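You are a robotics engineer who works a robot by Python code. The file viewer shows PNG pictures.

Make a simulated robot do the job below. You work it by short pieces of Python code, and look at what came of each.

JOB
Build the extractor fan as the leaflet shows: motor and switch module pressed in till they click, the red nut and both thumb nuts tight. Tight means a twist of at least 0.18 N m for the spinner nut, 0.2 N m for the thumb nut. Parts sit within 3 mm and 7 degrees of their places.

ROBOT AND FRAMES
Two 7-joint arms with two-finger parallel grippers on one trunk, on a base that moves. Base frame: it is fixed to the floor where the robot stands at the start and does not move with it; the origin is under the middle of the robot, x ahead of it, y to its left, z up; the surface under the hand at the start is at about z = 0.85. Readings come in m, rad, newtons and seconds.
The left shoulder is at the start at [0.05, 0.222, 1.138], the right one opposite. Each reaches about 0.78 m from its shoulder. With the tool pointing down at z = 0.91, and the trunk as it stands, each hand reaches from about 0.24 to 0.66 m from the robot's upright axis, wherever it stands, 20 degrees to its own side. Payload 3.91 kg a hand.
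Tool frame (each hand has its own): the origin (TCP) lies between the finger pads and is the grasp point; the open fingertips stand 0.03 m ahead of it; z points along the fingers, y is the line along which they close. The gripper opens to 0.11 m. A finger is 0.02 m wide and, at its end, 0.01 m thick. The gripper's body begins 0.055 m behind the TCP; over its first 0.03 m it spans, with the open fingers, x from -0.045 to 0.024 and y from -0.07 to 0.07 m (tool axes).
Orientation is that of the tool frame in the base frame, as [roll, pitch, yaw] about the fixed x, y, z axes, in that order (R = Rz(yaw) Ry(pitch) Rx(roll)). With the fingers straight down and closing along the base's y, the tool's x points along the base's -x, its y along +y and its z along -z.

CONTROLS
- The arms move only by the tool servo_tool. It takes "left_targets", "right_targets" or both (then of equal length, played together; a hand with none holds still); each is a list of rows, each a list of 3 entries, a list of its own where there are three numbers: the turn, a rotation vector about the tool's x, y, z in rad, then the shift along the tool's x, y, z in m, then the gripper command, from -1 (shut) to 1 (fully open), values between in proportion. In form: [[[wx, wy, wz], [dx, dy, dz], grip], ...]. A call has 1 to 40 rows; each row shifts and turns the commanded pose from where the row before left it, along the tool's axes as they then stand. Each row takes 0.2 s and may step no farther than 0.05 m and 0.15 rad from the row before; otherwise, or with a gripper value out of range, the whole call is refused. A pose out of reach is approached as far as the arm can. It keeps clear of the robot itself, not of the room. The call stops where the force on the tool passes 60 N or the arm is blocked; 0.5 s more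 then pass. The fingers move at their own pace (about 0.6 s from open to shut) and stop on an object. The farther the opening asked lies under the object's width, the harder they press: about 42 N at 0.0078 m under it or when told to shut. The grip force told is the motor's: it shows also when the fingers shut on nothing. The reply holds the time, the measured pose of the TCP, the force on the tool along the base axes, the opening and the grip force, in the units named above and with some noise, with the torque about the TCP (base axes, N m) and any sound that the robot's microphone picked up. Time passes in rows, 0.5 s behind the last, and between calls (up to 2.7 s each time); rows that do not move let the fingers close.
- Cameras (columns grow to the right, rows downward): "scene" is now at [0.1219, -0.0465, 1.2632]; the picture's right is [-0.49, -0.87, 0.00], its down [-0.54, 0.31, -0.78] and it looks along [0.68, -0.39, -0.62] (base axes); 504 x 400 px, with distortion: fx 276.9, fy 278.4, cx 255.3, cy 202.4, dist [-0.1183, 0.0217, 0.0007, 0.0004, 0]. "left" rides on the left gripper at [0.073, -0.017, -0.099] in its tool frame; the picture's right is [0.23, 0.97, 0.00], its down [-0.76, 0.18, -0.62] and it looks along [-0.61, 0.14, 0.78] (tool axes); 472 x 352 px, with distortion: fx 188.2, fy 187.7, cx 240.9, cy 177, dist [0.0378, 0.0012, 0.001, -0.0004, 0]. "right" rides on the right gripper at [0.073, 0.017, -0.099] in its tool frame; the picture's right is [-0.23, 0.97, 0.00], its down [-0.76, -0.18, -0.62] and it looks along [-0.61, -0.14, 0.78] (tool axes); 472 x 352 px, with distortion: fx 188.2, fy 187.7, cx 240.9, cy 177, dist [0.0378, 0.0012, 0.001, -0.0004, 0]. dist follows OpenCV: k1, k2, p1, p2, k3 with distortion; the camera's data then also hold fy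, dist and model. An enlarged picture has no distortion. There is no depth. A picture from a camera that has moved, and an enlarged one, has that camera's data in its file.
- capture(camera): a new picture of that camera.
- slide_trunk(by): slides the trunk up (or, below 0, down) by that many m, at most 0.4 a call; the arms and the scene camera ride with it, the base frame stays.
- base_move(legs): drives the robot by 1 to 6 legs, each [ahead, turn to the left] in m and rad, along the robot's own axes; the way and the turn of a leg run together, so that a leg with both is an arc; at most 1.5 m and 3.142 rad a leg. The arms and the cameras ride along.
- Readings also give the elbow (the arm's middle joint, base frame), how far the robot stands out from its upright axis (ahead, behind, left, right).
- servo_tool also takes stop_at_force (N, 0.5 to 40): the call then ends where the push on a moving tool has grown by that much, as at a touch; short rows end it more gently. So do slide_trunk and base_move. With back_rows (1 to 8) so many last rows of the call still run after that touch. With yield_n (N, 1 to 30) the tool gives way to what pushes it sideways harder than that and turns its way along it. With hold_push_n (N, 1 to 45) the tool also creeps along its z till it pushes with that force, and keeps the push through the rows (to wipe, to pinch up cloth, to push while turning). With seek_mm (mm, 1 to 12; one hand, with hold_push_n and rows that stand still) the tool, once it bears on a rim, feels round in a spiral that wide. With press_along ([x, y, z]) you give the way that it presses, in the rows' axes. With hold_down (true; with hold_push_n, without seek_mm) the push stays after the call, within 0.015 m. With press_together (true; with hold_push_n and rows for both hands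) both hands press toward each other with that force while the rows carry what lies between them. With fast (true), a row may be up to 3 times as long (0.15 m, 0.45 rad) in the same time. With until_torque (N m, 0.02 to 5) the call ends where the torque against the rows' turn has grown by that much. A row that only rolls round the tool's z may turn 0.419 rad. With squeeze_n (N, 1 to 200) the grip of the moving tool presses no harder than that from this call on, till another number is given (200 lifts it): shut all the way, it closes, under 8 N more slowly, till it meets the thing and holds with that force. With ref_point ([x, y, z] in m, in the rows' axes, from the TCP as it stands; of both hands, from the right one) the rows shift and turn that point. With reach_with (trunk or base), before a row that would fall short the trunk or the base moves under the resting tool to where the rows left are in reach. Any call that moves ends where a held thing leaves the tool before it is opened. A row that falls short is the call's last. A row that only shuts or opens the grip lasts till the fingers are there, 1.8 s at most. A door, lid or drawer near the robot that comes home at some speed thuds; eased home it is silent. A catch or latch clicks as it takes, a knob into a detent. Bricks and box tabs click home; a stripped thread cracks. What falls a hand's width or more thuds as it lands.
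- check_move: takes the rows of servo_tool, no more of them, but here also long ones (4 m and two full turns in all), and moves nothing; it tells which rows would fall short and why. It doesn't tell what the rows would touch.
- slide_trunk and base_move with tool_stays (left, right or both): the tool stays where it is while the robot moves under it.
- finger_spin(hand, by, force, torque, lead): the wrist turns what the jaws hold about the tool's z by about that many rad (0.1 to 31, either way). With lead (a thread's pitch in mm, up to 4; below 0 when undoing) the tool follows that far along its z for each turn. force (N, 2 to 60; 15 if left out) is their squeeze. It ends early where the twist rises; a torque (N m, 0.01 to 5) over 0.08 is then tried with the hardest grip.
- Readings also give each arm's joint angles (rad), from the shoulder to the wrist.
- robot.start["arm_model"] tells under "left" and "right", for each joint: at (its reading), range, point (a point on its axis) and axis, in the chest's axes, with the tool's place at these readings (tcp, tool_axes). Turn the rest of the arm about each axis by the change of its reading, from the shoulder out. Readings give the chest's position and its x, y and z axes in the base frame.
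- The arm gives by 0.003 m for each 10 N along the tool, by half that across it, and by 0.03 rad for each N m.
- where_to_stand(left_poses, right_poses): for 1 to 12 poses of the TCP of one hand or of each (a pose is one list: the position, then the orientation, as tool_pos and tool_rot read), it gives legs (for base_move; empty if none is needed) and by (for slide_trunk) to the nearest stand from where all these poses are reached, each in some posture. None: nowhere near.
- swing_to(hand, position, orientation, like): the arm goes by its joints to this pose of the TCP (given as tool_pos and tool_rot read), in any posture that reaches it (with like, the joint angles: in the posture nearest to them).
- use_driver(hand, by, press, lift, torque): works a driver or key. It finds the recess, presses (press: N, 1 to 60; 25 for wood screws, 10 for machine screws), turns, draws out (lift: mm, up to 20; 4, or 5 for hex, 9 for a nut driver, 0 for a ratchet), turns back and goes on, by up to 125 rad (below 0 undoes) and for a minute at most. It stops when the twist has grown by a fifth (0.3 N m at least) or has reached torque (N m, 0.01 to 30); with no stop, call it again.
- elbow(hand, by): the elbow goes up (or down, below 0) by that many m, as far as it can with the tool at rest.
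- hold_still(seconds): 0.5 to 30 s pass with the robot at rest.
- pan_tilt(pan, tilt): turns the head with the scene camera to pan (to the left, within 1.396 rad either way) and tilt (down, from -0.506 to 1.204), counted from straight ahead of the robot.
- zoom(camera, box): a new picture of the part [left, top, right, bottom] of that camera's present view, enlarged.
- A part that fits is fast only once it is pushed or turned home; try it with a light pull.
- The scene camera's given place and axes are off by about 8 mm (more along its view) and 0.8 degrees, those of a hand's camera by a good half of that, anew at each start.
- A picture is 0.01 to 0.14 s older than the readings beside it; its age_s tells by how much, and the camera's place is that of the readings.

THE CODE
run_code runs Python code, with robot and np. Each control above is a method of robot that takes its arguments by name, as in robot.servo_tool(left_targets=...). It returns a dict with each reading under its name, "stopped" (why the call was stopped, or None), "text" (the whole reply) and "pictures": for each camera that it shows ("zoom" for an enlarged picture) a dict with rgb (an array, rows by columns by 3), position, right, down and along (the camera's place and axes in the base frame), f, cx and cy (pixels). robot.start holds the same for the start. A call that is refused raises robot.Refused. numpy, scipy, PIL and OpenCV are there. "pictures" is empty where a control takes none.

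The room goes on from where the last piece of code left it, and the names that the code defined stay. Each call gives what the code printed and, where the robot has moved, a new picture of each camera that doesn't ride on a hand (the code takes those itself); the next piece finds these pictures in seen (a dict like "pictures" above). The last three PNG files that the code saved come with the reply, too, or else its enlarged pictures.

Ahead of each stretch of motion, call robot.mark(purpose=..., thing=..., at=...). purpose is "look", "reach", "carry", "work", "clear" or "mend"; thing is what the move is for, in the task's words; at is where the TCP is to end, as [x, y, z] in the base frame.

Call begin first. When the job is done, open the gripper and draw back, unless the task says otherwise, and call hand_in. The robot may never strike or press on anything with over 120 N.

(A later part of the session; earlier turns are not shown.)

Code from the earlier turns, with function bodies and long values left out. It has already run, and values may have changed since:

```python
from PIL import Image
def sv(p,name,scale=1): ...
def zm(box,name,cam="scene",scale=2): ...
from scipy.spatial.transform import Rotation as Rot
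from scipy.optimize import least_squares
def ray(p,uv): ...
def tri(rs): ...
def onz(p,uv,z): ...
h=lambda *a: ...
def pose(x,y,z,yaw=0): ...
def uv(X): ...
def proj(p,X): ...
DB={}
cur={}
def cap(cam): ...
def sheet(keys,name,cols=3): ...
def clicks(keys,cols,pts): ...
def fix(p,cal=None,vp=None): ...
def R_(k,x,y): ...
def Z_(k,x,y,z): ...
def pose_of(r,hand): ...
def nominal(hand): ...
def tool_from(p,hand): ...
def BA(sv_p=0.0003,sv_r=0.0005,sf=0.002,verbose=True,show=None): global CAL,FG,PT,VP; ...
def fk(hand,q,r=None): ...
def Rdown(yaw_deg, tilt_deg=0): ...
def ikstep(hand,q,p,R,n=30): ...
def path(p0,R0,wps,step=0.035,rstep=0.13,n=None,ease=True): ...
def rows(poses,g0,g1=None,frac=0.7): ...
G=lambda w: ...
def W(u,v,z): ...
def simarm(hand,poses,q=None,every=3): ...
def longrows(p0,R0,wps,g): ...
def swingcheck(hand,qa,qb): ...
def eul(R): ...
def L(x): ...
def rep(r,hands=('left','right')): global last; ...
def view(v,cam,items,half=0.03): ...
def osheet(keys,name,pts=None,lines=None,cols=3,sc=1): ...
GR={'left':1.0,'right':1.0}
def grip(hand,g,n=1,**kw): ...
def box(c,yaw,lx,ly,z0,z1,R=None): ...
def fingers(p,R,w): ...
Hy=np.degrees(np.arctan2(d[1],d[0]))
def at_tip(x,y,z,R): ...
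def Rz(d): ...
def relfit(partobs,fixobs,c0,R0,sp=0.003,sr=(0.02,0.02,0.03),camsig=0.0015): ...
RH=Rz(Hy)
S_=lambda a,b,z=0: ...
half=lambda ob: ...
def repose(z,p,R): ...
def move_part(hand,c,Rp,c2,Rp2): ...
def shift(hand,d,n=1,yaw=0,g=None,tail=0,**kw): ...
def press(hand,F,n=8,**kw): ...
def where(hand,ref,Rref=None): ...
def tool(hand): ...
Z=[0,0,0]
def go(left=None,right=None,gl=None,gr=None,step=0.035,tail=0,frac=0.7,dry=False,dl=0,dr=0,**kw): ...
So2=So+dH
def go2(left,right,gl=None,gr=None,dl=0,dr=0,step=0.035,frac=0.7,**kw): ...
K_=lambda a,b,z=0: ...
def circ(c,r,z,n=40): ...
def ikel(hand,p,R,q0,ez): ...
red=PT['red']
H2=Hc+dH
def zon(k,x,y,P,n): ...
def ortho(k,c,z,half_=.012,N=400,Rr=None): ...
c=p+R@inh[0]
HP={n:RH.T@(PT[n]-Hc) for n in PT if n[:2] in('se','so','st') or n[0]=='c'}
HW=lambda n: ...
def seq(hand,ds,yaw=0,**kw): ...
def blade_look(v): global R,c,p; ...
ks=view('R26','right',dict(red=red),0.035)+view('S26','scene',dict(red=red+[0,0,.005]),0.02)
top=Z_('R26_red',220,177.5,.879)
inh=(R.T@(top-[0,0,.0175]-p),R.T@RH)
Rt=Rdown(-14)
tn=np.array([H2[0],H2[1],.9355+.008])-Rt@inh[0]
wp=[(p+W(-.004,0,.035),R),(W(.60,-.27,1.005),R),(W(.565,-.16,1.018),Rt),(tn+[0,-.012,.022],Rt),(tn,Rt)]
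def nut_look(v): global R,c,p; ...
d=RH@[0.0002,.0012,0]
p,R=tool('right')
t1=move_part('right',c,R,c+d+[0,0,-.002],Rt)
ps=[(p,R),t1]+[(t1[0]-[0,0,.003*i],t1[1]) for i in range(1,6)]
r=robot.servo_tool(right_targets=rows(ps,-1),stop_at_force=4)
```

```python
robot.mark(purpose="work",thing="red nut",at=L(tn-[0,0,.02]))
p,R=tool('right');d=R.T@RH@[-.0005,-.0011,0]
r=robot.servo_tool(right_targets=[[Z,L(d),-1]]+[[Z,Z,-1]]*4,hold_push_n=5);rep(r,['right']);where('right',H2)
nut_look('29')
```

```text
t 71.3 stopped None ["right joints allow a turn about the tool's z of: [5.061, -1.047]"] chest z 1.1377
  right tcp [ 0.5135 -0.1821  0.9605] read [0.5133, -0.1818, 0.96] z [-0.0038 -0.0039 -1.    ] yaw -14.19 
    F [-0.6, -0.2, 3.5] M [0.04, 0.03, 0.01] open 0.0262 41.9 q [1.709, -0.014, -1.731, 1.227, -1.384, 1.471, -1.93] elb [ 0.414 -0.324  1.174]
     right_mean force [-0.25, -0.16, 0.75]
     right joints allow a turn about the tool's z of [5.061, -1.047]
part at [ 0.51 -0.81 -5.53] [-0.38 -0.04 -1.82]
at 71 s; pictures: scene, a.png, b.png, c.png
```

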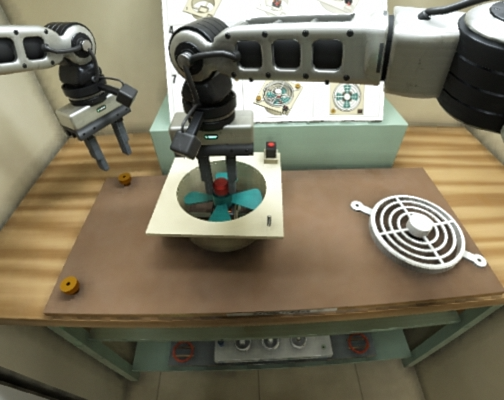

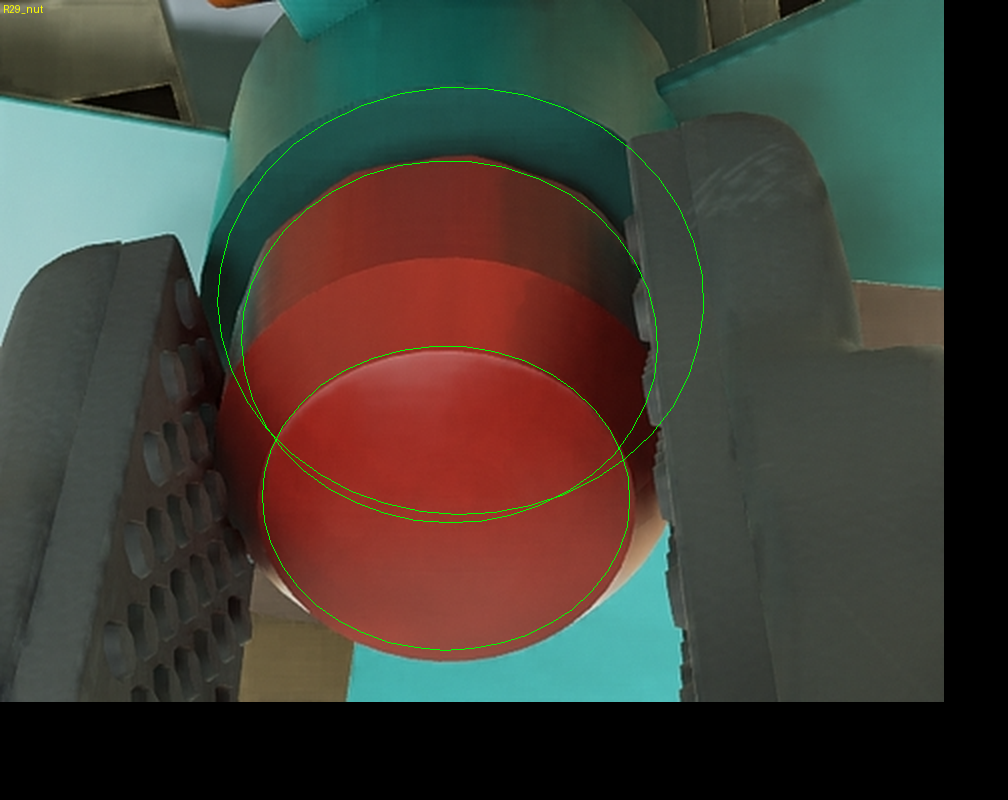

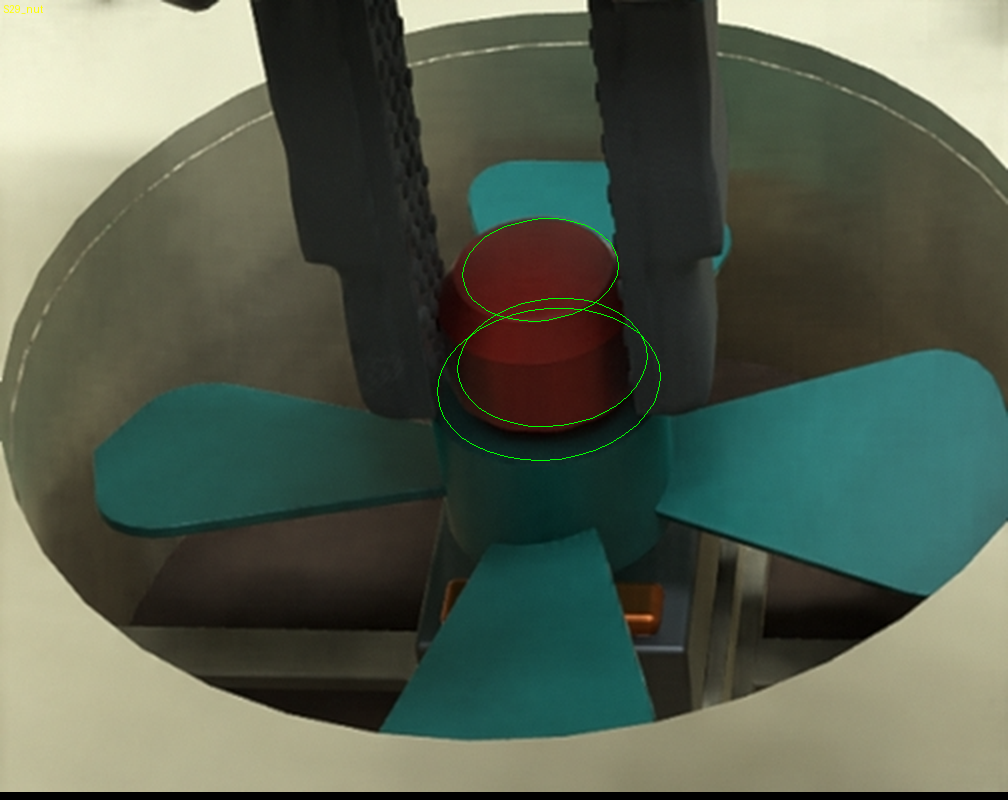

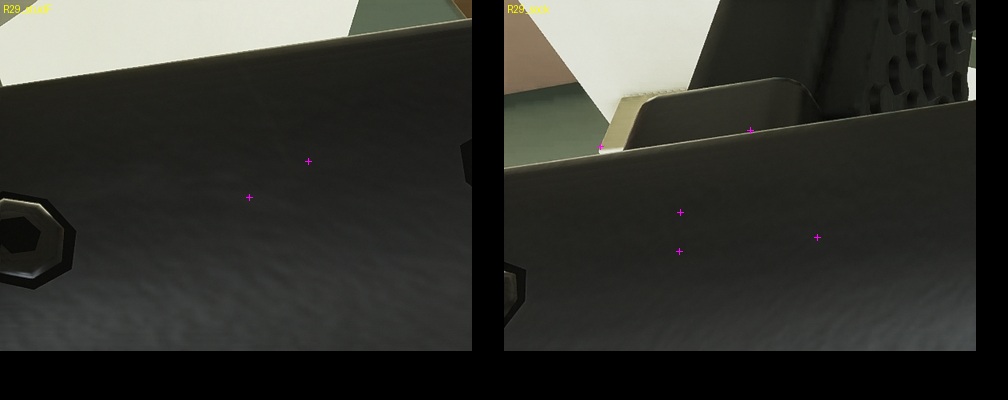

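```python
def crop(k,b,s=6): 
    im=Image.fromarray(DB[k]['rgb']).crop(b);return np.array(im.resize((480,480),Image.LANCZOS))
Image.fromarray(np.hstack([crop('R3_motor',(185,262,275,352)),crop('L24_blade',(160,130,280,250)),crop('R27_studF',(170,70,250,150))])).save('a.png')
```

```text
at 71 s; pictures: a.png
```

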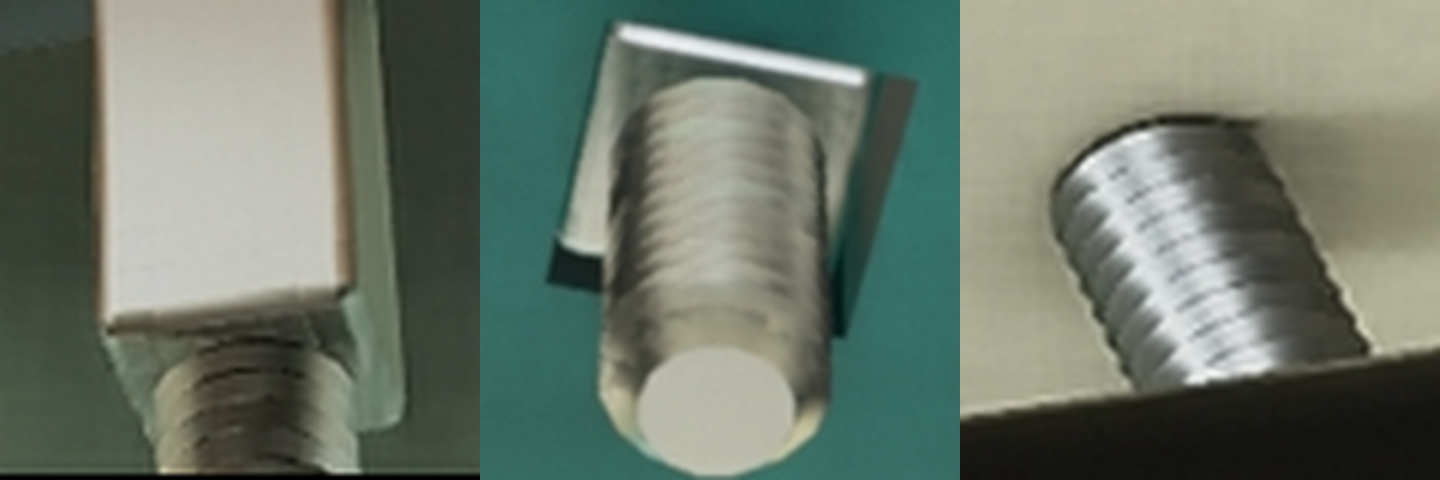

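```python
r=robot.servo_tool(right_targets=[[Z,Z,G(.035)],[Z,[-.0042,0,-.0025],G(.035)]]);GR['right']=G(.035);rep(r,['right'])
def red_look(v):
    global p,R
    p,R=tool('right')
    ks=view('R'+v,'right',dict(nut=H2),0.03)+view('S'+v,'scene',dict(nut=H2),0.02)
    ax=p+R[:,2]*(p[2]-.9445)
    osheet(ks[:1],'a.png',[ax],[circ(ax,.011,.9445)],1,2);osheet(ks[1:],'b.png',[[H2[0],H2[1],z] for z in (.9415,.9445)],None,1,2)
red_look('30')
```

```text
t 72.4 stopped None ["right joints allow a turn about the tool's z of: [5.061, -1.047]"] chest z 1.1376
  right tcp [ 0.5182 -0.1821  0.9603] read [0.5183, -0.1841, 0.9597] z [-0.0049 -0.0037 -1.    ] yaw -14.26 
    F [-0.1, -0.1, 1.1] M [-0.02, 0.01, 0.0] open 0.0354 0.0 q [1.707, -0.019, -1.731, 1.206, -1.384, 1.473, -1.946] elb [ 0.413 -0.324  1.177]
     right joints allow a turn about the tool's z of [5.061, -1.047]
at 72 s; pictures: scene, a.png, b.png
```

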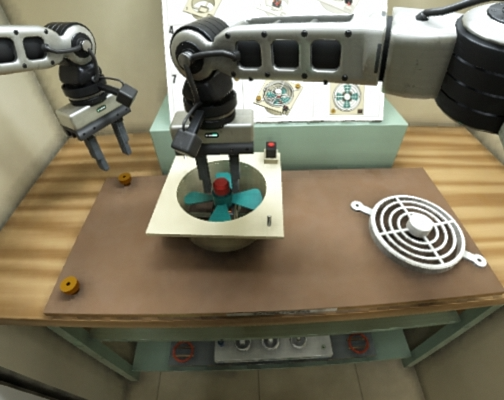

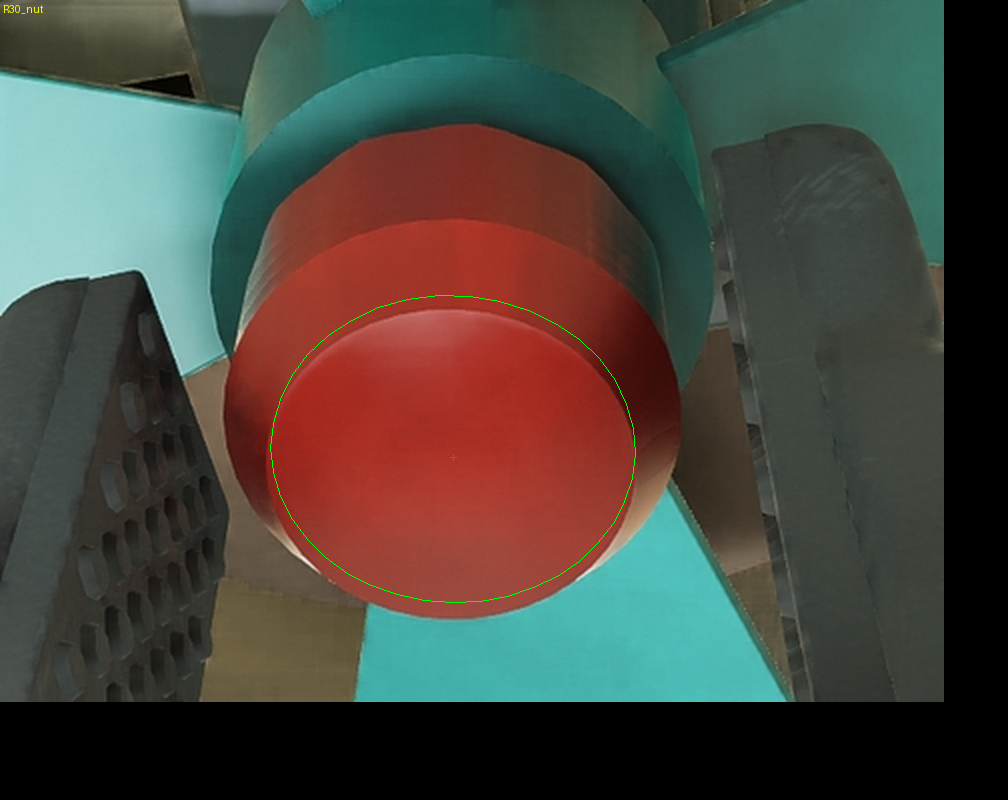

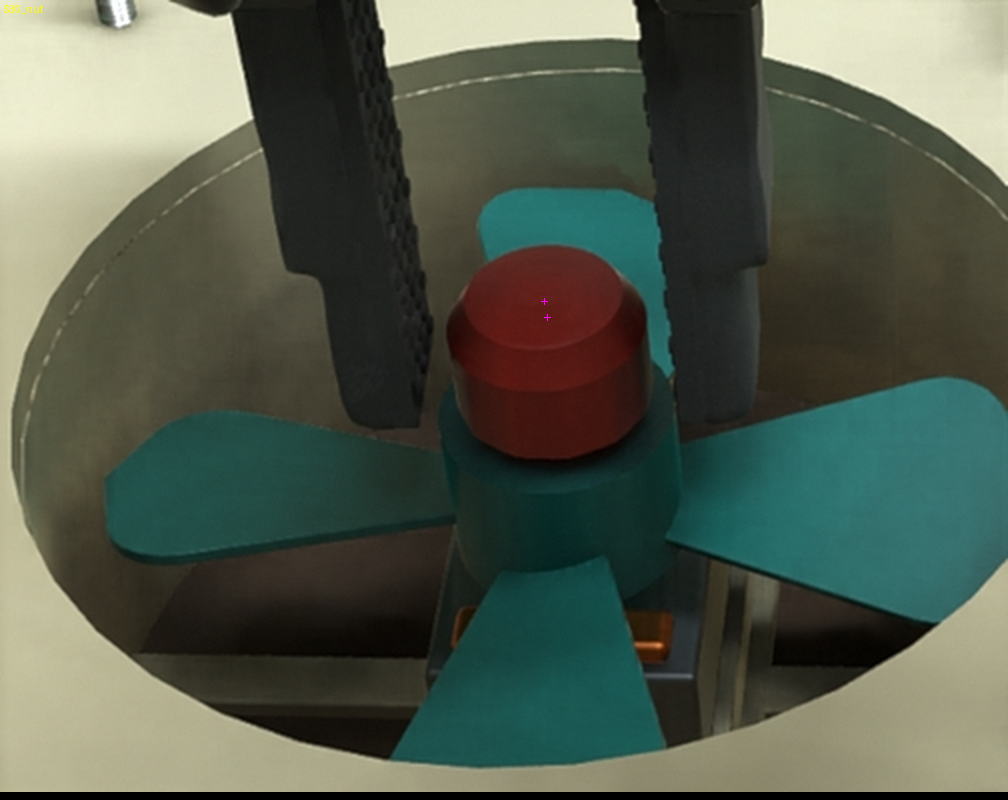

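```python
r=robot.finger_spin(hand="right",by=6.3,force=15,torque=0.27,lead=1.0);rep(r,['right']);print(r['text'][-600:])
GR['right']=G(r['right_opening'])
red_look('31')
```

```text
t 85.0 stopped None ['fingers rolled: 6.301', 'strokes: 3'] chest z 1.1397
  right tcp [ 0.5181 -0.1849  0.9591] read [0.517, -0.1819, 0.9593] z [-0.0007  0.0001 -1.    ] yaw 164.65 
    F [0.3, 0.3, 0.4] M [0.01, 0.01, 0.01] open 0.0414 0.1 q [1.752, -0.024, -1.805, 1.211, -1.314, 1.417, 1.208] elb [ 0.41  -0.32   1.191]
     right_mean force [-0.61, -0.06, -0.33]
4, 0.002, -0.269]
right_wrist_force: [0.3, 0.3, 0.4]
right_mean force: [-0.61, -0.06, -0.33]
right_moment: [0.01, 0.01, 0.01]
right_opening: 0.0414
right_gripper_force: 0.1
right_joint angles: [1.752, -0.024, -1.805, 1.211, -1.314, 1.417, 1.208]
right_elbow: [0.3325, -0.4006, 1.1912]
trunk travel left (down, up): [-0.38, 0.102]
robot x, y, heading: [0.0524, -0.1248, -0.256]
stands out: [0.618, 0.293, 0.454, 0.293]
chest position: [0.0521, -0.1254, 1.1397]
chest axes: [[0.9674, -0.2532, 0.0], [0.2532, 0.9674, 0.0], [0.0, 0.0, 1.0]]
head pan, tilt: [0.002, 0.801]
fingers rolled: 6.301
strokes: 3
at 85 s; pictures: scene, a.png, b.png
```

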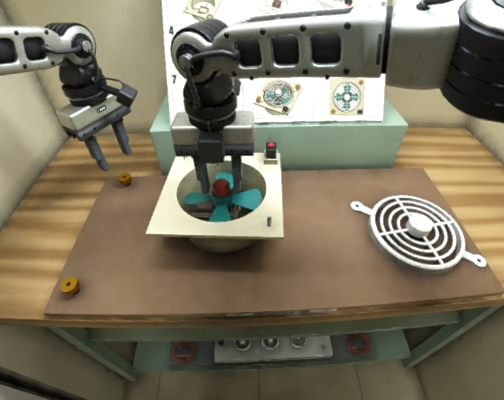

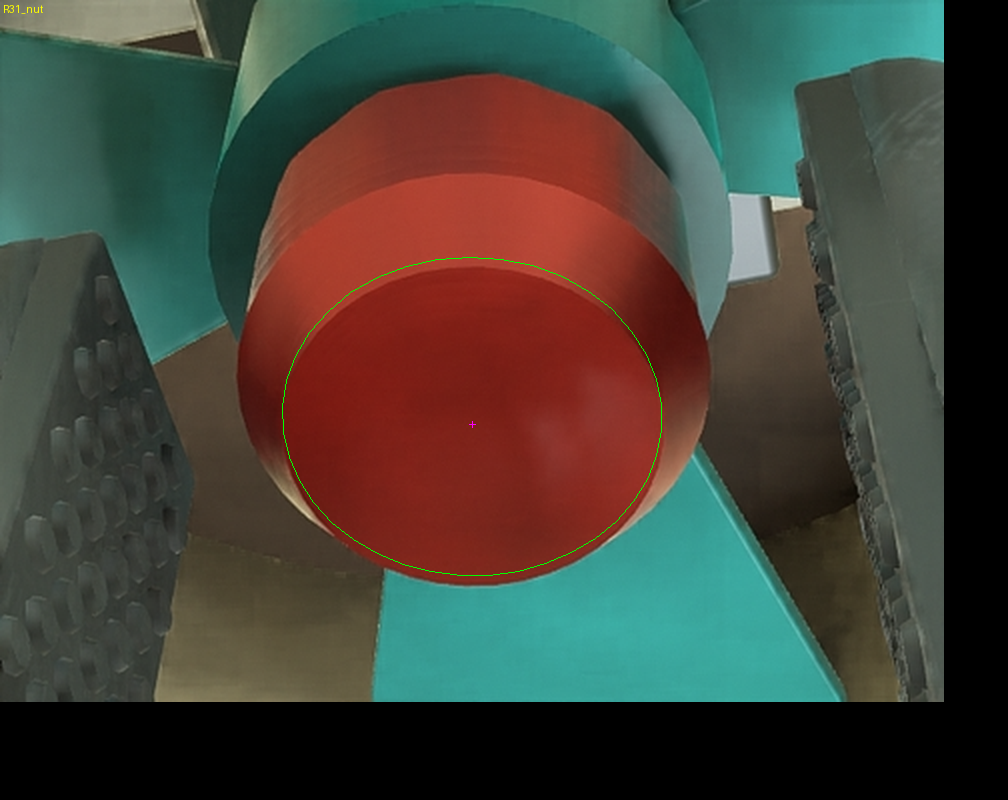

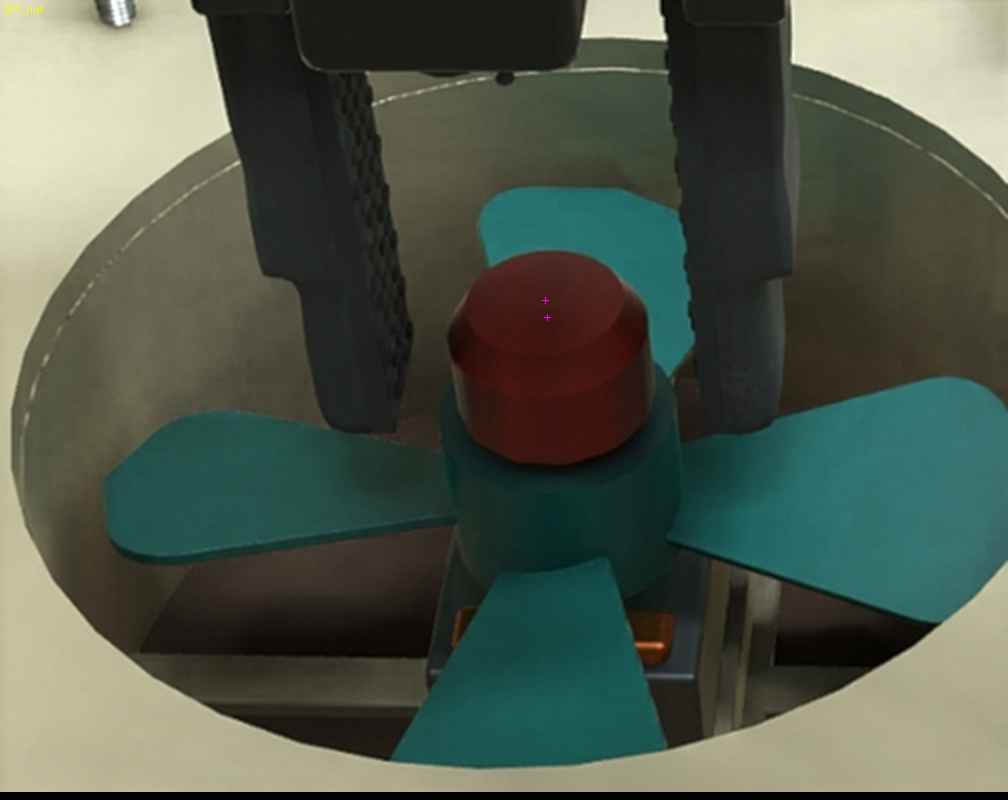

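```python
r=robot.finger_spin(hand="right",by=25,force=15,torque=0.27,lead=1.0);rep(r,['right'])
GR['right']=G(r['right_opening'])
red_look('32')
```

```text
t 141.1 stopped the twist at the wrist rose to the torque asked for ['fingers rolled: 18.989', 'strokes: 10', 'stopped: the twist at the wrist rose to the torque asked for'] chest z 1.1397
  right tcp [ 0.5184 -0.1819  0.9558] read [0.5179, -0.1833, 0.9557] z [-0.0159 -0.0126 -0.9998] yaw -148.12 
    F [-0.4, 0.9, -0.9] M [-0.05, -0.03, 0.02] open 0.0413 0.1 q [1.627, -0.021, -1.63, 1.187, -1.491, 1.555, 0.393] elb [ 0.417 -0.321  1.155]
     right_mean force [-0.24, 0.01, -0.09]
at 141 s; pictures: scene, a.png, b.png
```

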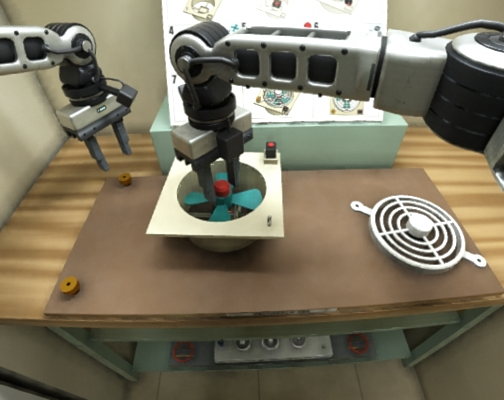

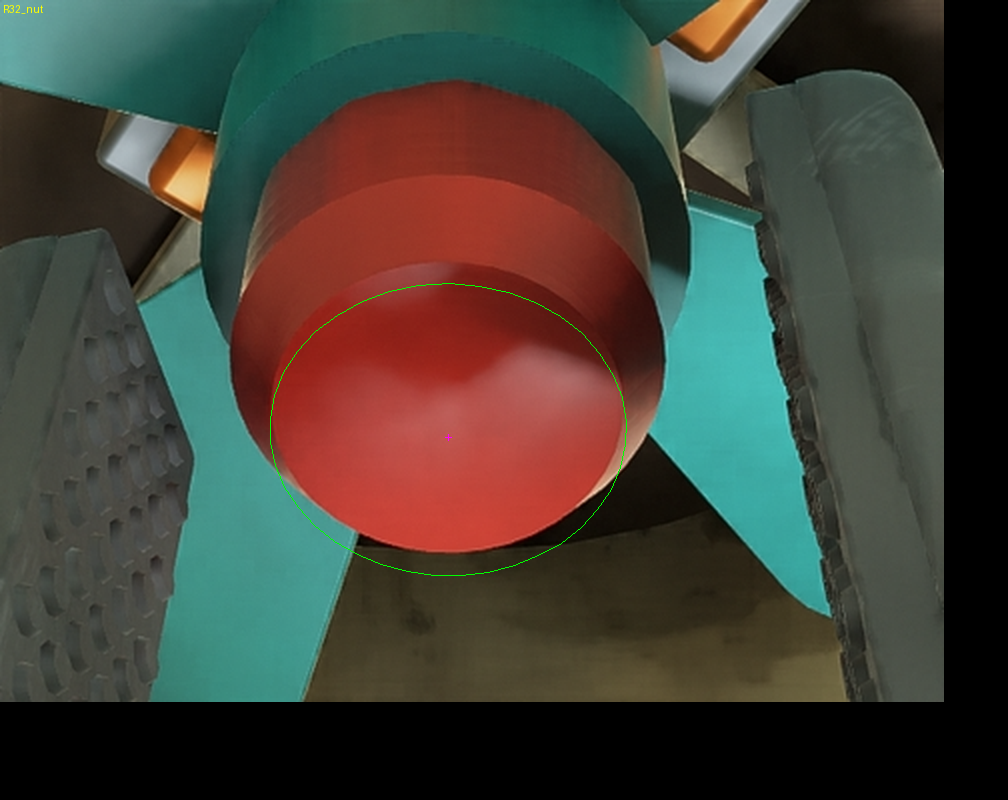

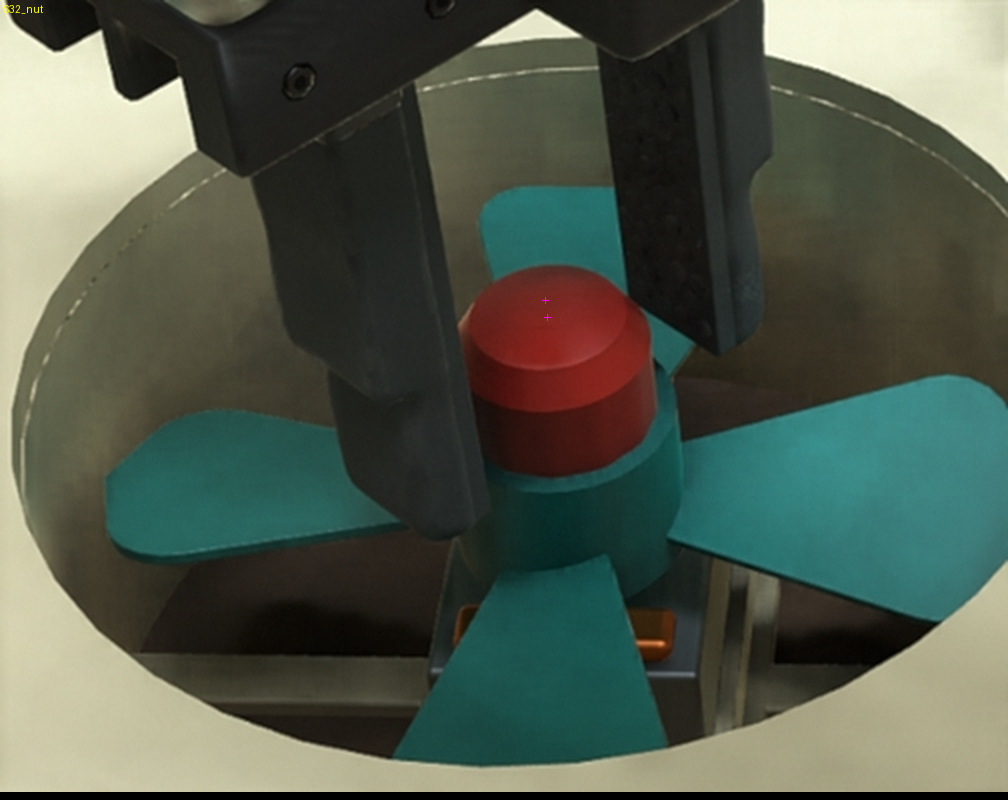

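```python
kn=PT['knob'];lA,lB=PT['lugA'],PT['lugB'];gc=(lA+lB)/2;d=lA-lB;gy=np.degrees(np.arctan2(d[1],d[0]));print(kn,gc,gy,np.linalg.norm(d))
d=HW('studF')-HW('studN');sy=np.degrees(np.arctan2(d[1],d[0]));print(sy,np.linalg.norm(d))
print('bar',tri([R_('S0_knob',285,263),R_('S1_knob',771,266),R_('R0_knob',1234,112),R_('R1_knob',209,519)]))
osheet(['S0_knob','S1_knob','R0_knob','R1_knob','R1_lugA','R1_lugB'],'a.png',None,[circ(gc,.02,.891),circ(gc,.02,.875),circ(gc,.082,.862),circ(lA,.0037,lA[2]),circ(lB,.0037,lB[2])])
```

```text
[ 0.3884 -0.502   0.8931] [ 0.3882 -0.5022  0.8665] 40.38035836728214 0.22432321065389688
28.378318783277873 0.22378371331472957
bar (array([ 0.3672, -0.5005,  0.8769]), [np.float64(0.3), np.float64(0.5), np.float64(0.7), np.float64(0.3)])
at 141 s; pictures: a.png
```

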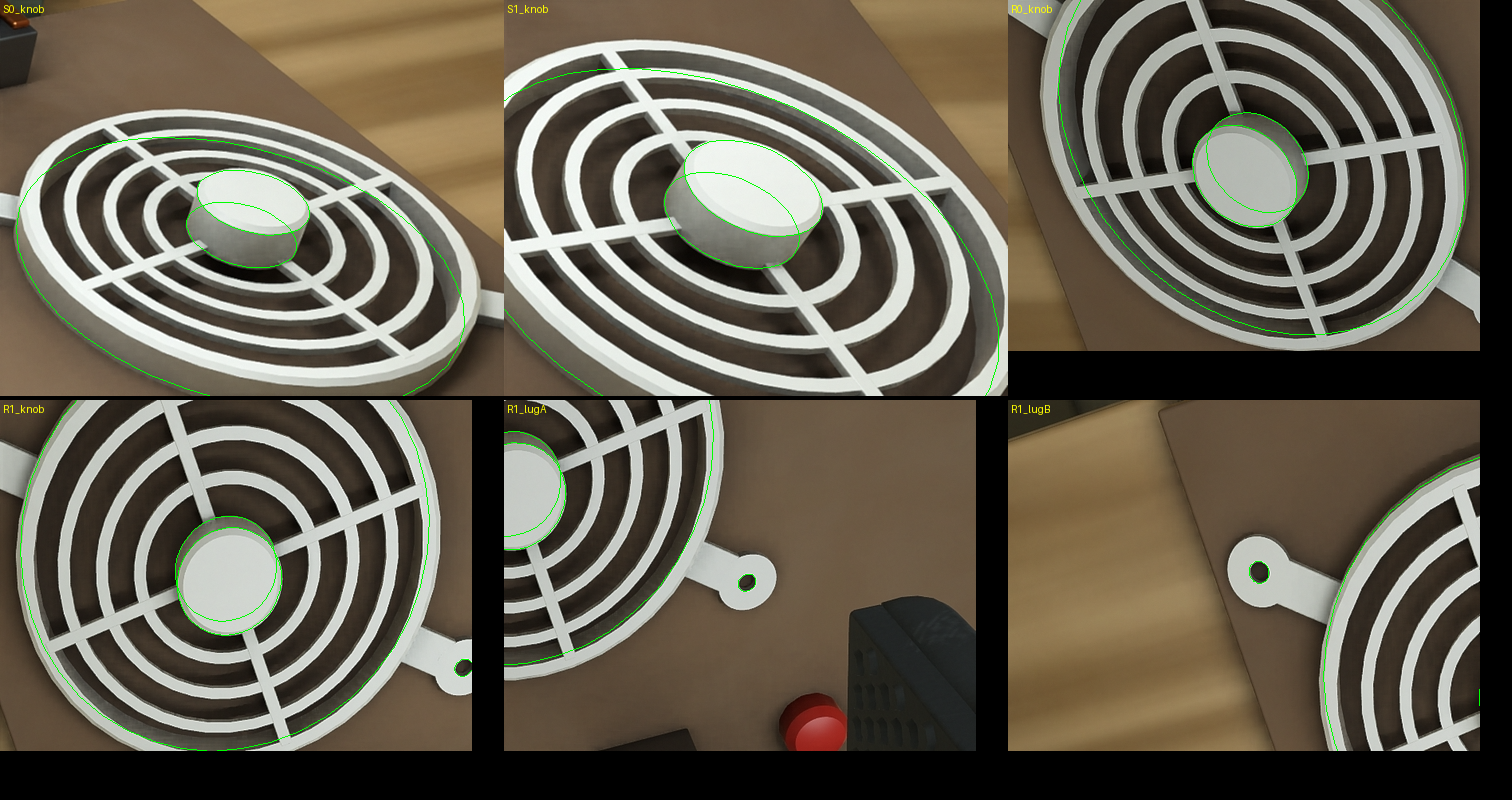

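```python
p,R=tool('right');Rg=Rdown(gy-90);gg=np.array([gc[0],gc[1],.8805+.03])
robot.mark(purpose="reach",thing="grille",at=L(gg))
wp=[(p+[0,0,.035],Rdown(-142)),(p+[-.025,-.06,.052],Rdown(-122)),(gg+[.012,.03,.07],Rdown(-56)),(gg+[0,0,.028],Rg)]
r=go(right=wp,gr=G(.056));print(wp[-1][0])
p,R=tool('right')
ks=view('R33','right',dict(knob=kn,lugA=lA,lugB=lB),0.04)+view('S33','scene',dict(nut=H2,studN=PT['studN'],studF=PT['studF']),0.02)
osheet(ks,'a.png',[lA,lB]+[HW(n) for n in ('studN','studF','cFL','cNR')],[circ(gc,.02,.891)])
```

```text
t 145.0 stopped None ["right joints allow a turn about the tool's z of: [4.712, -1.222]"] chest z 1.1397
  right tcp [ 0.3889 -0.5033  0.9381] read [0.3887, -0.5046, 0.9389] z [ 0.0015  0.0041 -1.    ] yaw -49.53 
    F [-0.2, 0.1, 0.3] M [0.01, -0.02, 0.01] open 0.0557 0.1 q [1.548, 1.082, -1.578, 1.887, -1.588, 1.545, -1.726] elb [ 0.264 -0.594  1.135]
     right joints allow a turn about the tool's z of [4.712, -1.222]
[ 0.3882 -0.5022  0.9385]
at 145 s; pictures: scene, a.png
```

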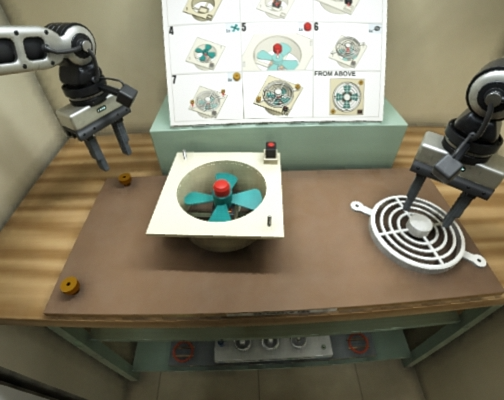

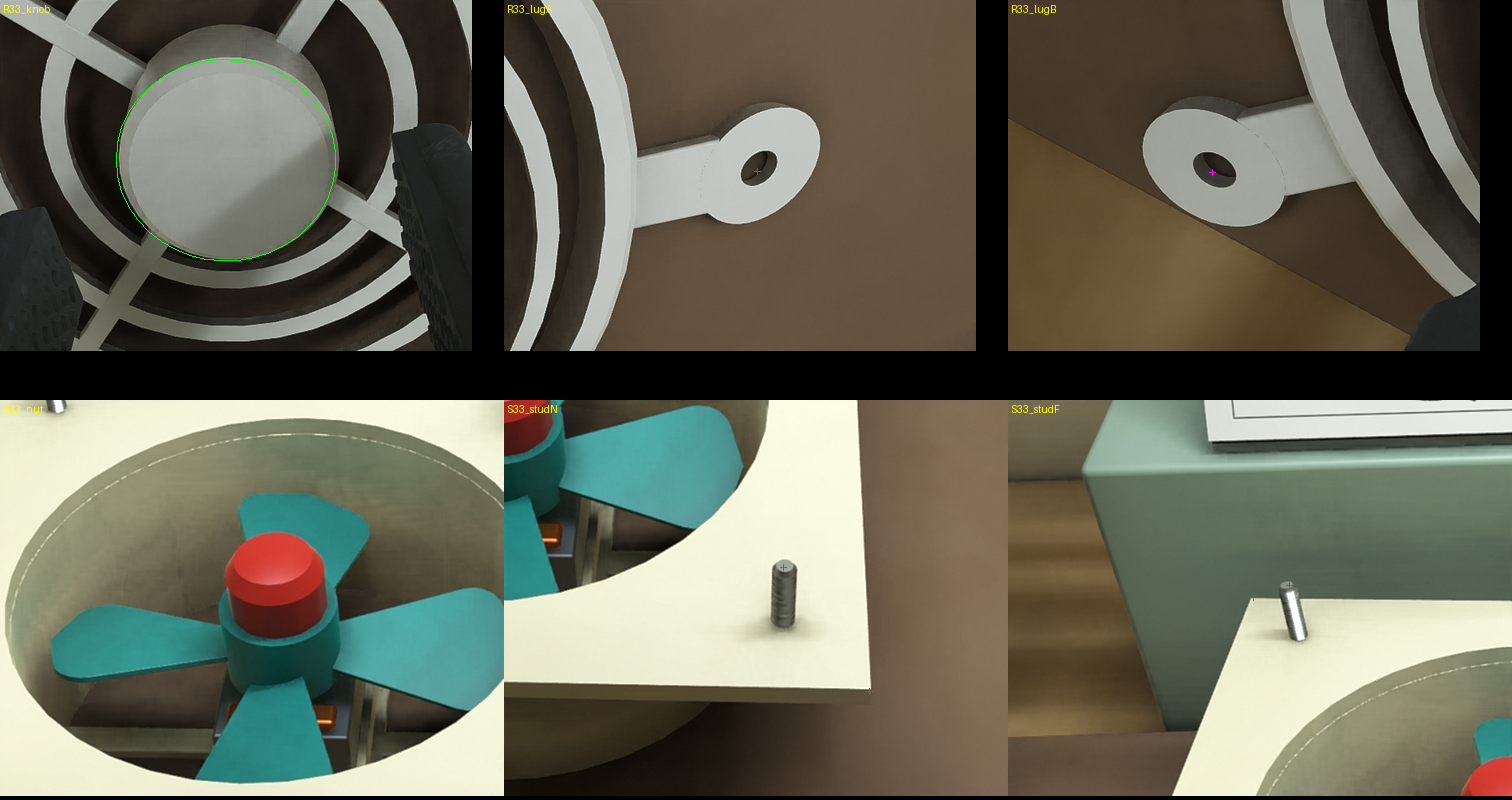

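```python
r=go(right=[(gg+[0,0.0002,0],Rg)],step=.015)
r=grip('right',-1)
assert .036<r['right_opening']<.041
p,R=tool('right')
inh=(np.array([0,0,p[2]-.862]),R.T@Rz(gy-sy+Hy))
tg,Rtg=move_part('right',p+R@inh[0],R@inh[1],[H2[0],H2[1],.963],RH)
wp=[(p+[0,0,.05],R),(W(.495,-.35,1.025),R),(W(.525,-.2,1.036),Rtg),(tg+W(-.004,-.018,.022),Rtg),(tg,Rtg)]
for pp,RR in path(p,R,wp): print(RH.T@(pp+RR@inh[0]-H2),RH.T@(pp+RR@(inh[0]+[0,.124,0])-H2))
```

```text
t 145.9 stopped None ["right joints allow a turn about the tool's z of: [4.712, -1.222]"] chest z 1.1397
  right tcp [ 0.3875 -0.5037  0.9096] read [0.3867, -0.5044, 0.9101] z [ 0.0006 -0.0059 -1.    ] yaw -49.64 
    F [0.2, 0.8, -0.7] M [-0.05, 0.01, 0.0] open 0.0557 0.0 q [1.492, 1.075, -1.604, 1.885, -1.642, 1.491, -1.717] elb [ 0.265 -0.593  1.126]
     right joints allow a turn about the tool's z of [4.712, -1.222]
t 146.4 stopped None ["right joints allow a turn about the tool's z of: [4.712, -1.222]"] chest z 1.1397
  right tcp [ 0.3876 -0.5035  0.9096] read [0.3868, -0.5043, 0.9101] z [ 0.0007 -0.006  -1.    ] yaw -49.64 
    F [-0.2, -0.5, 0.1] M [-0.01, 0.06, 0.0] open 0.0387 41.8 q [1.492, 1.075, -1.604, 1.885, -1.642, 1.491, -1.717] elb [ 0.265 -0.593  1.126]
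     right_mean force [-0.16, -0.11, -0.14]
     right joints allow a turn about the tool's z of [4.712, -1.222]
[-0.0318 -0.3451 -0.0712] [ 0.0357 -0.2411 -0.0716]
[-0.0318 -0.3451 -0.0557] [ 0.0357 -0.2411 -0.0561]
[-0.0318 -0.3451 -0.0286] [ 0.0357 -0.2411 -0.029 ]
[-0.0314 -0.3382  0.0007] [ 0.0361 -0.2342  0.0003]
[-0.0297 -0.3142  0.0287] [ 0.0377 -0.2101  0.0283]
[-0.0275 -0.286   0.0441] [ 0.0399 -0.182   0.0437]
[-0.0245 -0.2584  0.0482] [ 0.0474 -0.1574  0.0478]
[-0.0204 -0.2271  0.0513] [ 0.0559 -0.1293  0.0509]
[-0.0158 -0.1937  0.0536] [ 0.0646 -0.0993  0.0532]
[-0.0116 -0.1599  0.0549] [ 0.0729 -0.0691  0.0544]
[-0.0085 -0.1272  0.0552] [ 0.0791 -0.0395  0.0548]
[-0.0066 -0.0932  0.0549] [ 0.081  -0.0054  0.0545]
[-0.0053 -0.059   0.0541] [0.0823 0.0287 0.0537]
[-0.0036 -0.0286  0.0526] [0.084  0.0591 0.0522]
[-0.0014 -0.0085  0.0439] [0.0863 0.0792 0.0435]
[-0.      0.      0.0298] [0.0876 0.0877 0.0294]
at 146 s; pictures: scene
```

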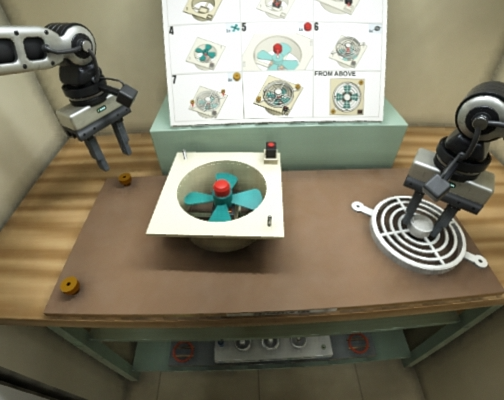

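```python
go(right=wp,dry=True)
robot.mark(purpose="carry",thing="grille",at=L(tg-[0,0,.03]))
r=go(right=wp,tail=1);where('right',H2)
def gr_look(v):
    global p,R,c,A_,B_
    p,R=tool('right');c=p+R@inh[0];Rp=R@inh[1]
    A_=c+Rp@[.0792,.0792,.0045];B_=c+Rp@[-.0792,-.0792,.0045]
    ks=view('R'+v,'right',dict(A=A_,B=B_),0.02)+view('S'+v,'scene',dict(A=A_,B=B_),0.02)
    ks+=view('L'+v,'left',dict(A=A_),0.02)
    osheet(ks[:4],'a.png',[A_,B_]+[HW(n) for n in ('studN','studF','cFL','cNR')],None,2)
    return ks
ks=gr_look('34');sv(cur['right'],'b.png',2);sv(cur['left'],'c.png',2)
```

```text
15 every row is in reach
hand gap [0.419 0.417 0.416 0.41  0.386 0.359 0.332 0.301 0.268 0.235 0.203 0.17  0.138 0.11  0.089 0.078]
t 149.8 stopped None ["right joints allow a turn about the tool's z of: [4.189, -1.745]"] chest z 1.1362
  right tcp [ 0.5186 -0.1806  1.0107] read [0.5182, -0.181, 1.012] z [-0.0039 -0.0016 -1.    ] yaw -61.66 
    F [-0.4, 0.1, -1.5] M [0.0, 0.0, 0.04] open 0.0387 42.2 q [1.7, -0.021, -1.531, 1.175, -1.463, 1.658, -1.119] elb [ 0.414 -0.318  1.175]
     right joints allow a turn about the tool's z of [4.189, -1.745]
part at [ 0.78  1.95 29.91] [ 0.25  0.19 -0.02]
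at 150 s; pictures: scene, a.png, b.png, c.png
```

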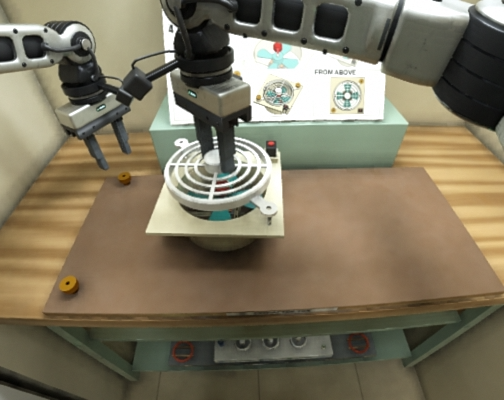

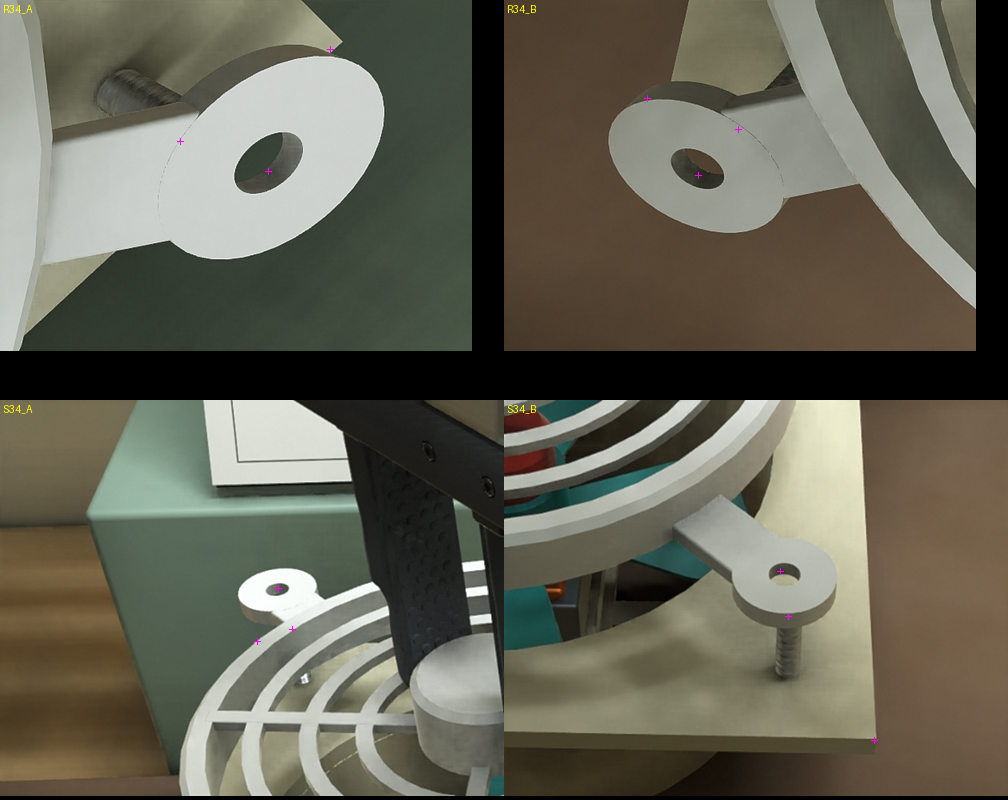

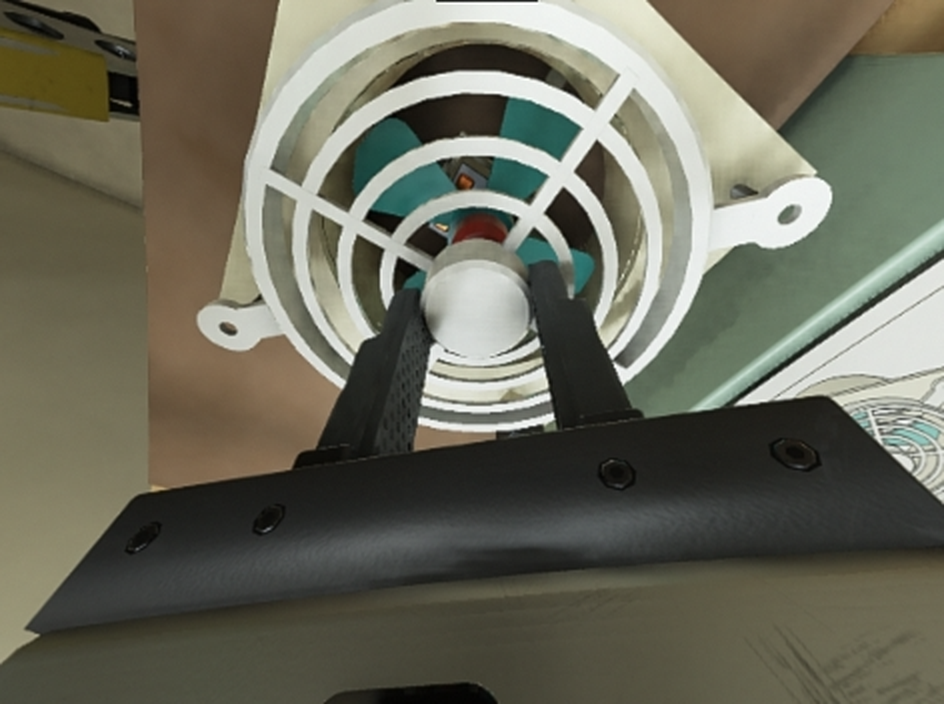

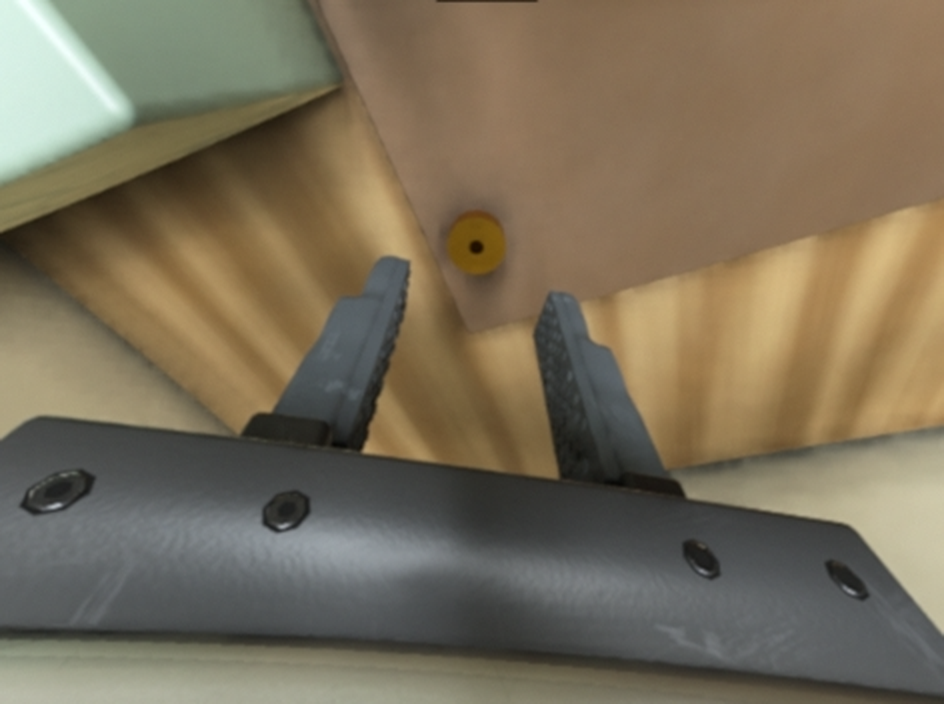

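```python
def relfit2(partobs,fixobs,lineobs,c0,R0,sp=0.002,sr=(0.006,0.006,0.01),camsig=0.0015):
    vs=sorted({DB[o[0]]['view'] for o in partobs+fixobs})
    FX={o[0]:fix(DB[o[0]]) for o in partobs+fixobs+lineobs}
    def f(x):
        c=c0+x[:3];R=Rot.from_rotvec(x[3:6]).as_matrix()@R0;off={v:x[6+6*i:12+6*i] for i,v in enumerate(vs)};res=[]
        def pr(k,X):
            o=off[DB[k]['view']];return proj(FX[k],c0+Rot.from_rotvec(-o[3:]).apply(np.array(X)-c0-o[:3]))
        for k,X,u,v in partobs: res.append(pr(k,c+R@np.array(X))[0]-[u%504,v%400])
        for k,X,u,v in fixobs: res.append(pr(k,X)[0]-[u%504,v%400])
        for k,(X,Y),u,v in lineobs:
            a,b=pr(k,[X,X+(Y-X)*.2]);n=np.array([b[1]-a[1],a[0]-b[0]]);res.append([n@(np.array([u%504,v%400])-a)/np.linalg.norm(n)])
        res+=[x[:3]/sp,x[3:6]/np.array(sr)]+[off[v]/(np.array([.0004]*3+[.001]*3) if v[0]=='S' else np.array([camsig]*3+[.005]*3)) for v in vs]
        return np.concatenate(res)
    s=least_squares(f,np.zeros(6+6*len(vs)),x_scale=.001);x=s.x;sd=np.sqrt(np.diag(np.linalg.inv(s.jac.T@s.jac)))
    print('res',s.fun[:2*len(partobs+fixobs)+len(lineobs)].round(1));print('c',c0+x[:3],sd[:3]*1000,'rot deg',np.degrees(x[3:6]),np.degrees(sd[3:6]),'views',vs,(x[6:]*1000).round(2))
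    return c0+x[:3],Rot.from_rotvec(x[3:6]).as_matrix()@R0
LA,LB=[.0792,.0792,.0045],[-.0792,-.0792,.0045]
po=[('R34_A',LA,268.5,163),('R34_B',LB,697.5,168.5),('S34_A',LA,277.5,589.5),('S34_B',LB,784.5,574.5)]
fo=[('R34_A',HW('cFL'),343,42),('R34_A',HW('studF')-[0,0,.02],119,90),('S34_B',HW('cNR'),875.5,740)]
lo=[('R34_B',(HW('cNR'),HW('cNL')),689,1),('R34_B',(HW('cNR'),HW('cNL')),671,82),('R34_A',(HW('cFL'),HW('cFR')),25,335)]
c2,Rp2=relfit2(po,fo,lo,c,R@inh[1])
print('A',RH.T@(c2+Rp2@LA-HW('studF'))*1000,'B',RH.T@(c2+Rp2@LB-HW('studN'))*1000)
```

```text
res [ 0.4 -0.3 -0.   0.1  1.2  0.1  0.1  0.3  0.9  0.6 -1.6 -0.3 -1.  -0.1  0.3 -0.3  0.1]
c [ 0.5156 -0.1808  0.9644] [0.212  0.1762 0.222 ] rot deg [-0.066   0.1166 -0.0975] [0.3076 0.1914 0.0871] views ['R34', 'S34'] [-2.7  -1.04  1.79 -1.97 -1.22 -0.58  0.04 -0.02 -0.31  0.14 -0.04 -0.76]
A [-1.2451  0.9472 15.3133] B [-1.8684  1.2506 16.0491]
at 150 s; pictures: none, as the robot has not moved
```

```python
inh=(R.T@(c2-p),R.T@Rp2)
t1=move_part('right',c2,Rp2,[H2[0],H2[1],.9555],RH)
r=go(right=[t1],step=.006,tail=1);where('right',H2)
ks=gr_look('35')
```

```text
t 150.4 stopped None ["right joints allow a turn about the tool's z of: [4.189, -1.745]"] chest z 1.1362
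  right tcp [ 0.5184 -0.1821  1.0035] read [0.5178, -0.1833, 1.0016] z [ 0.0055 -0.001  -1.    ] yaw -61.67 
    F [-0.6, 0.4, -1.2] M [-0.03, -0.01, -0.01] open 0.0387 42.3 q [1.686, -0.012, -1.543, 1.196, -1.48, 1.637, -1.112] elb [ 0.412 -0.322  1.171]
     right joints allow a turn about the tool's z of [4.189, -1.745]
part at [-1.2  -0.35 23.9 ] [ 0.22 -0.23 -0.13]
at 150 s; pictures: scene, a.png
```

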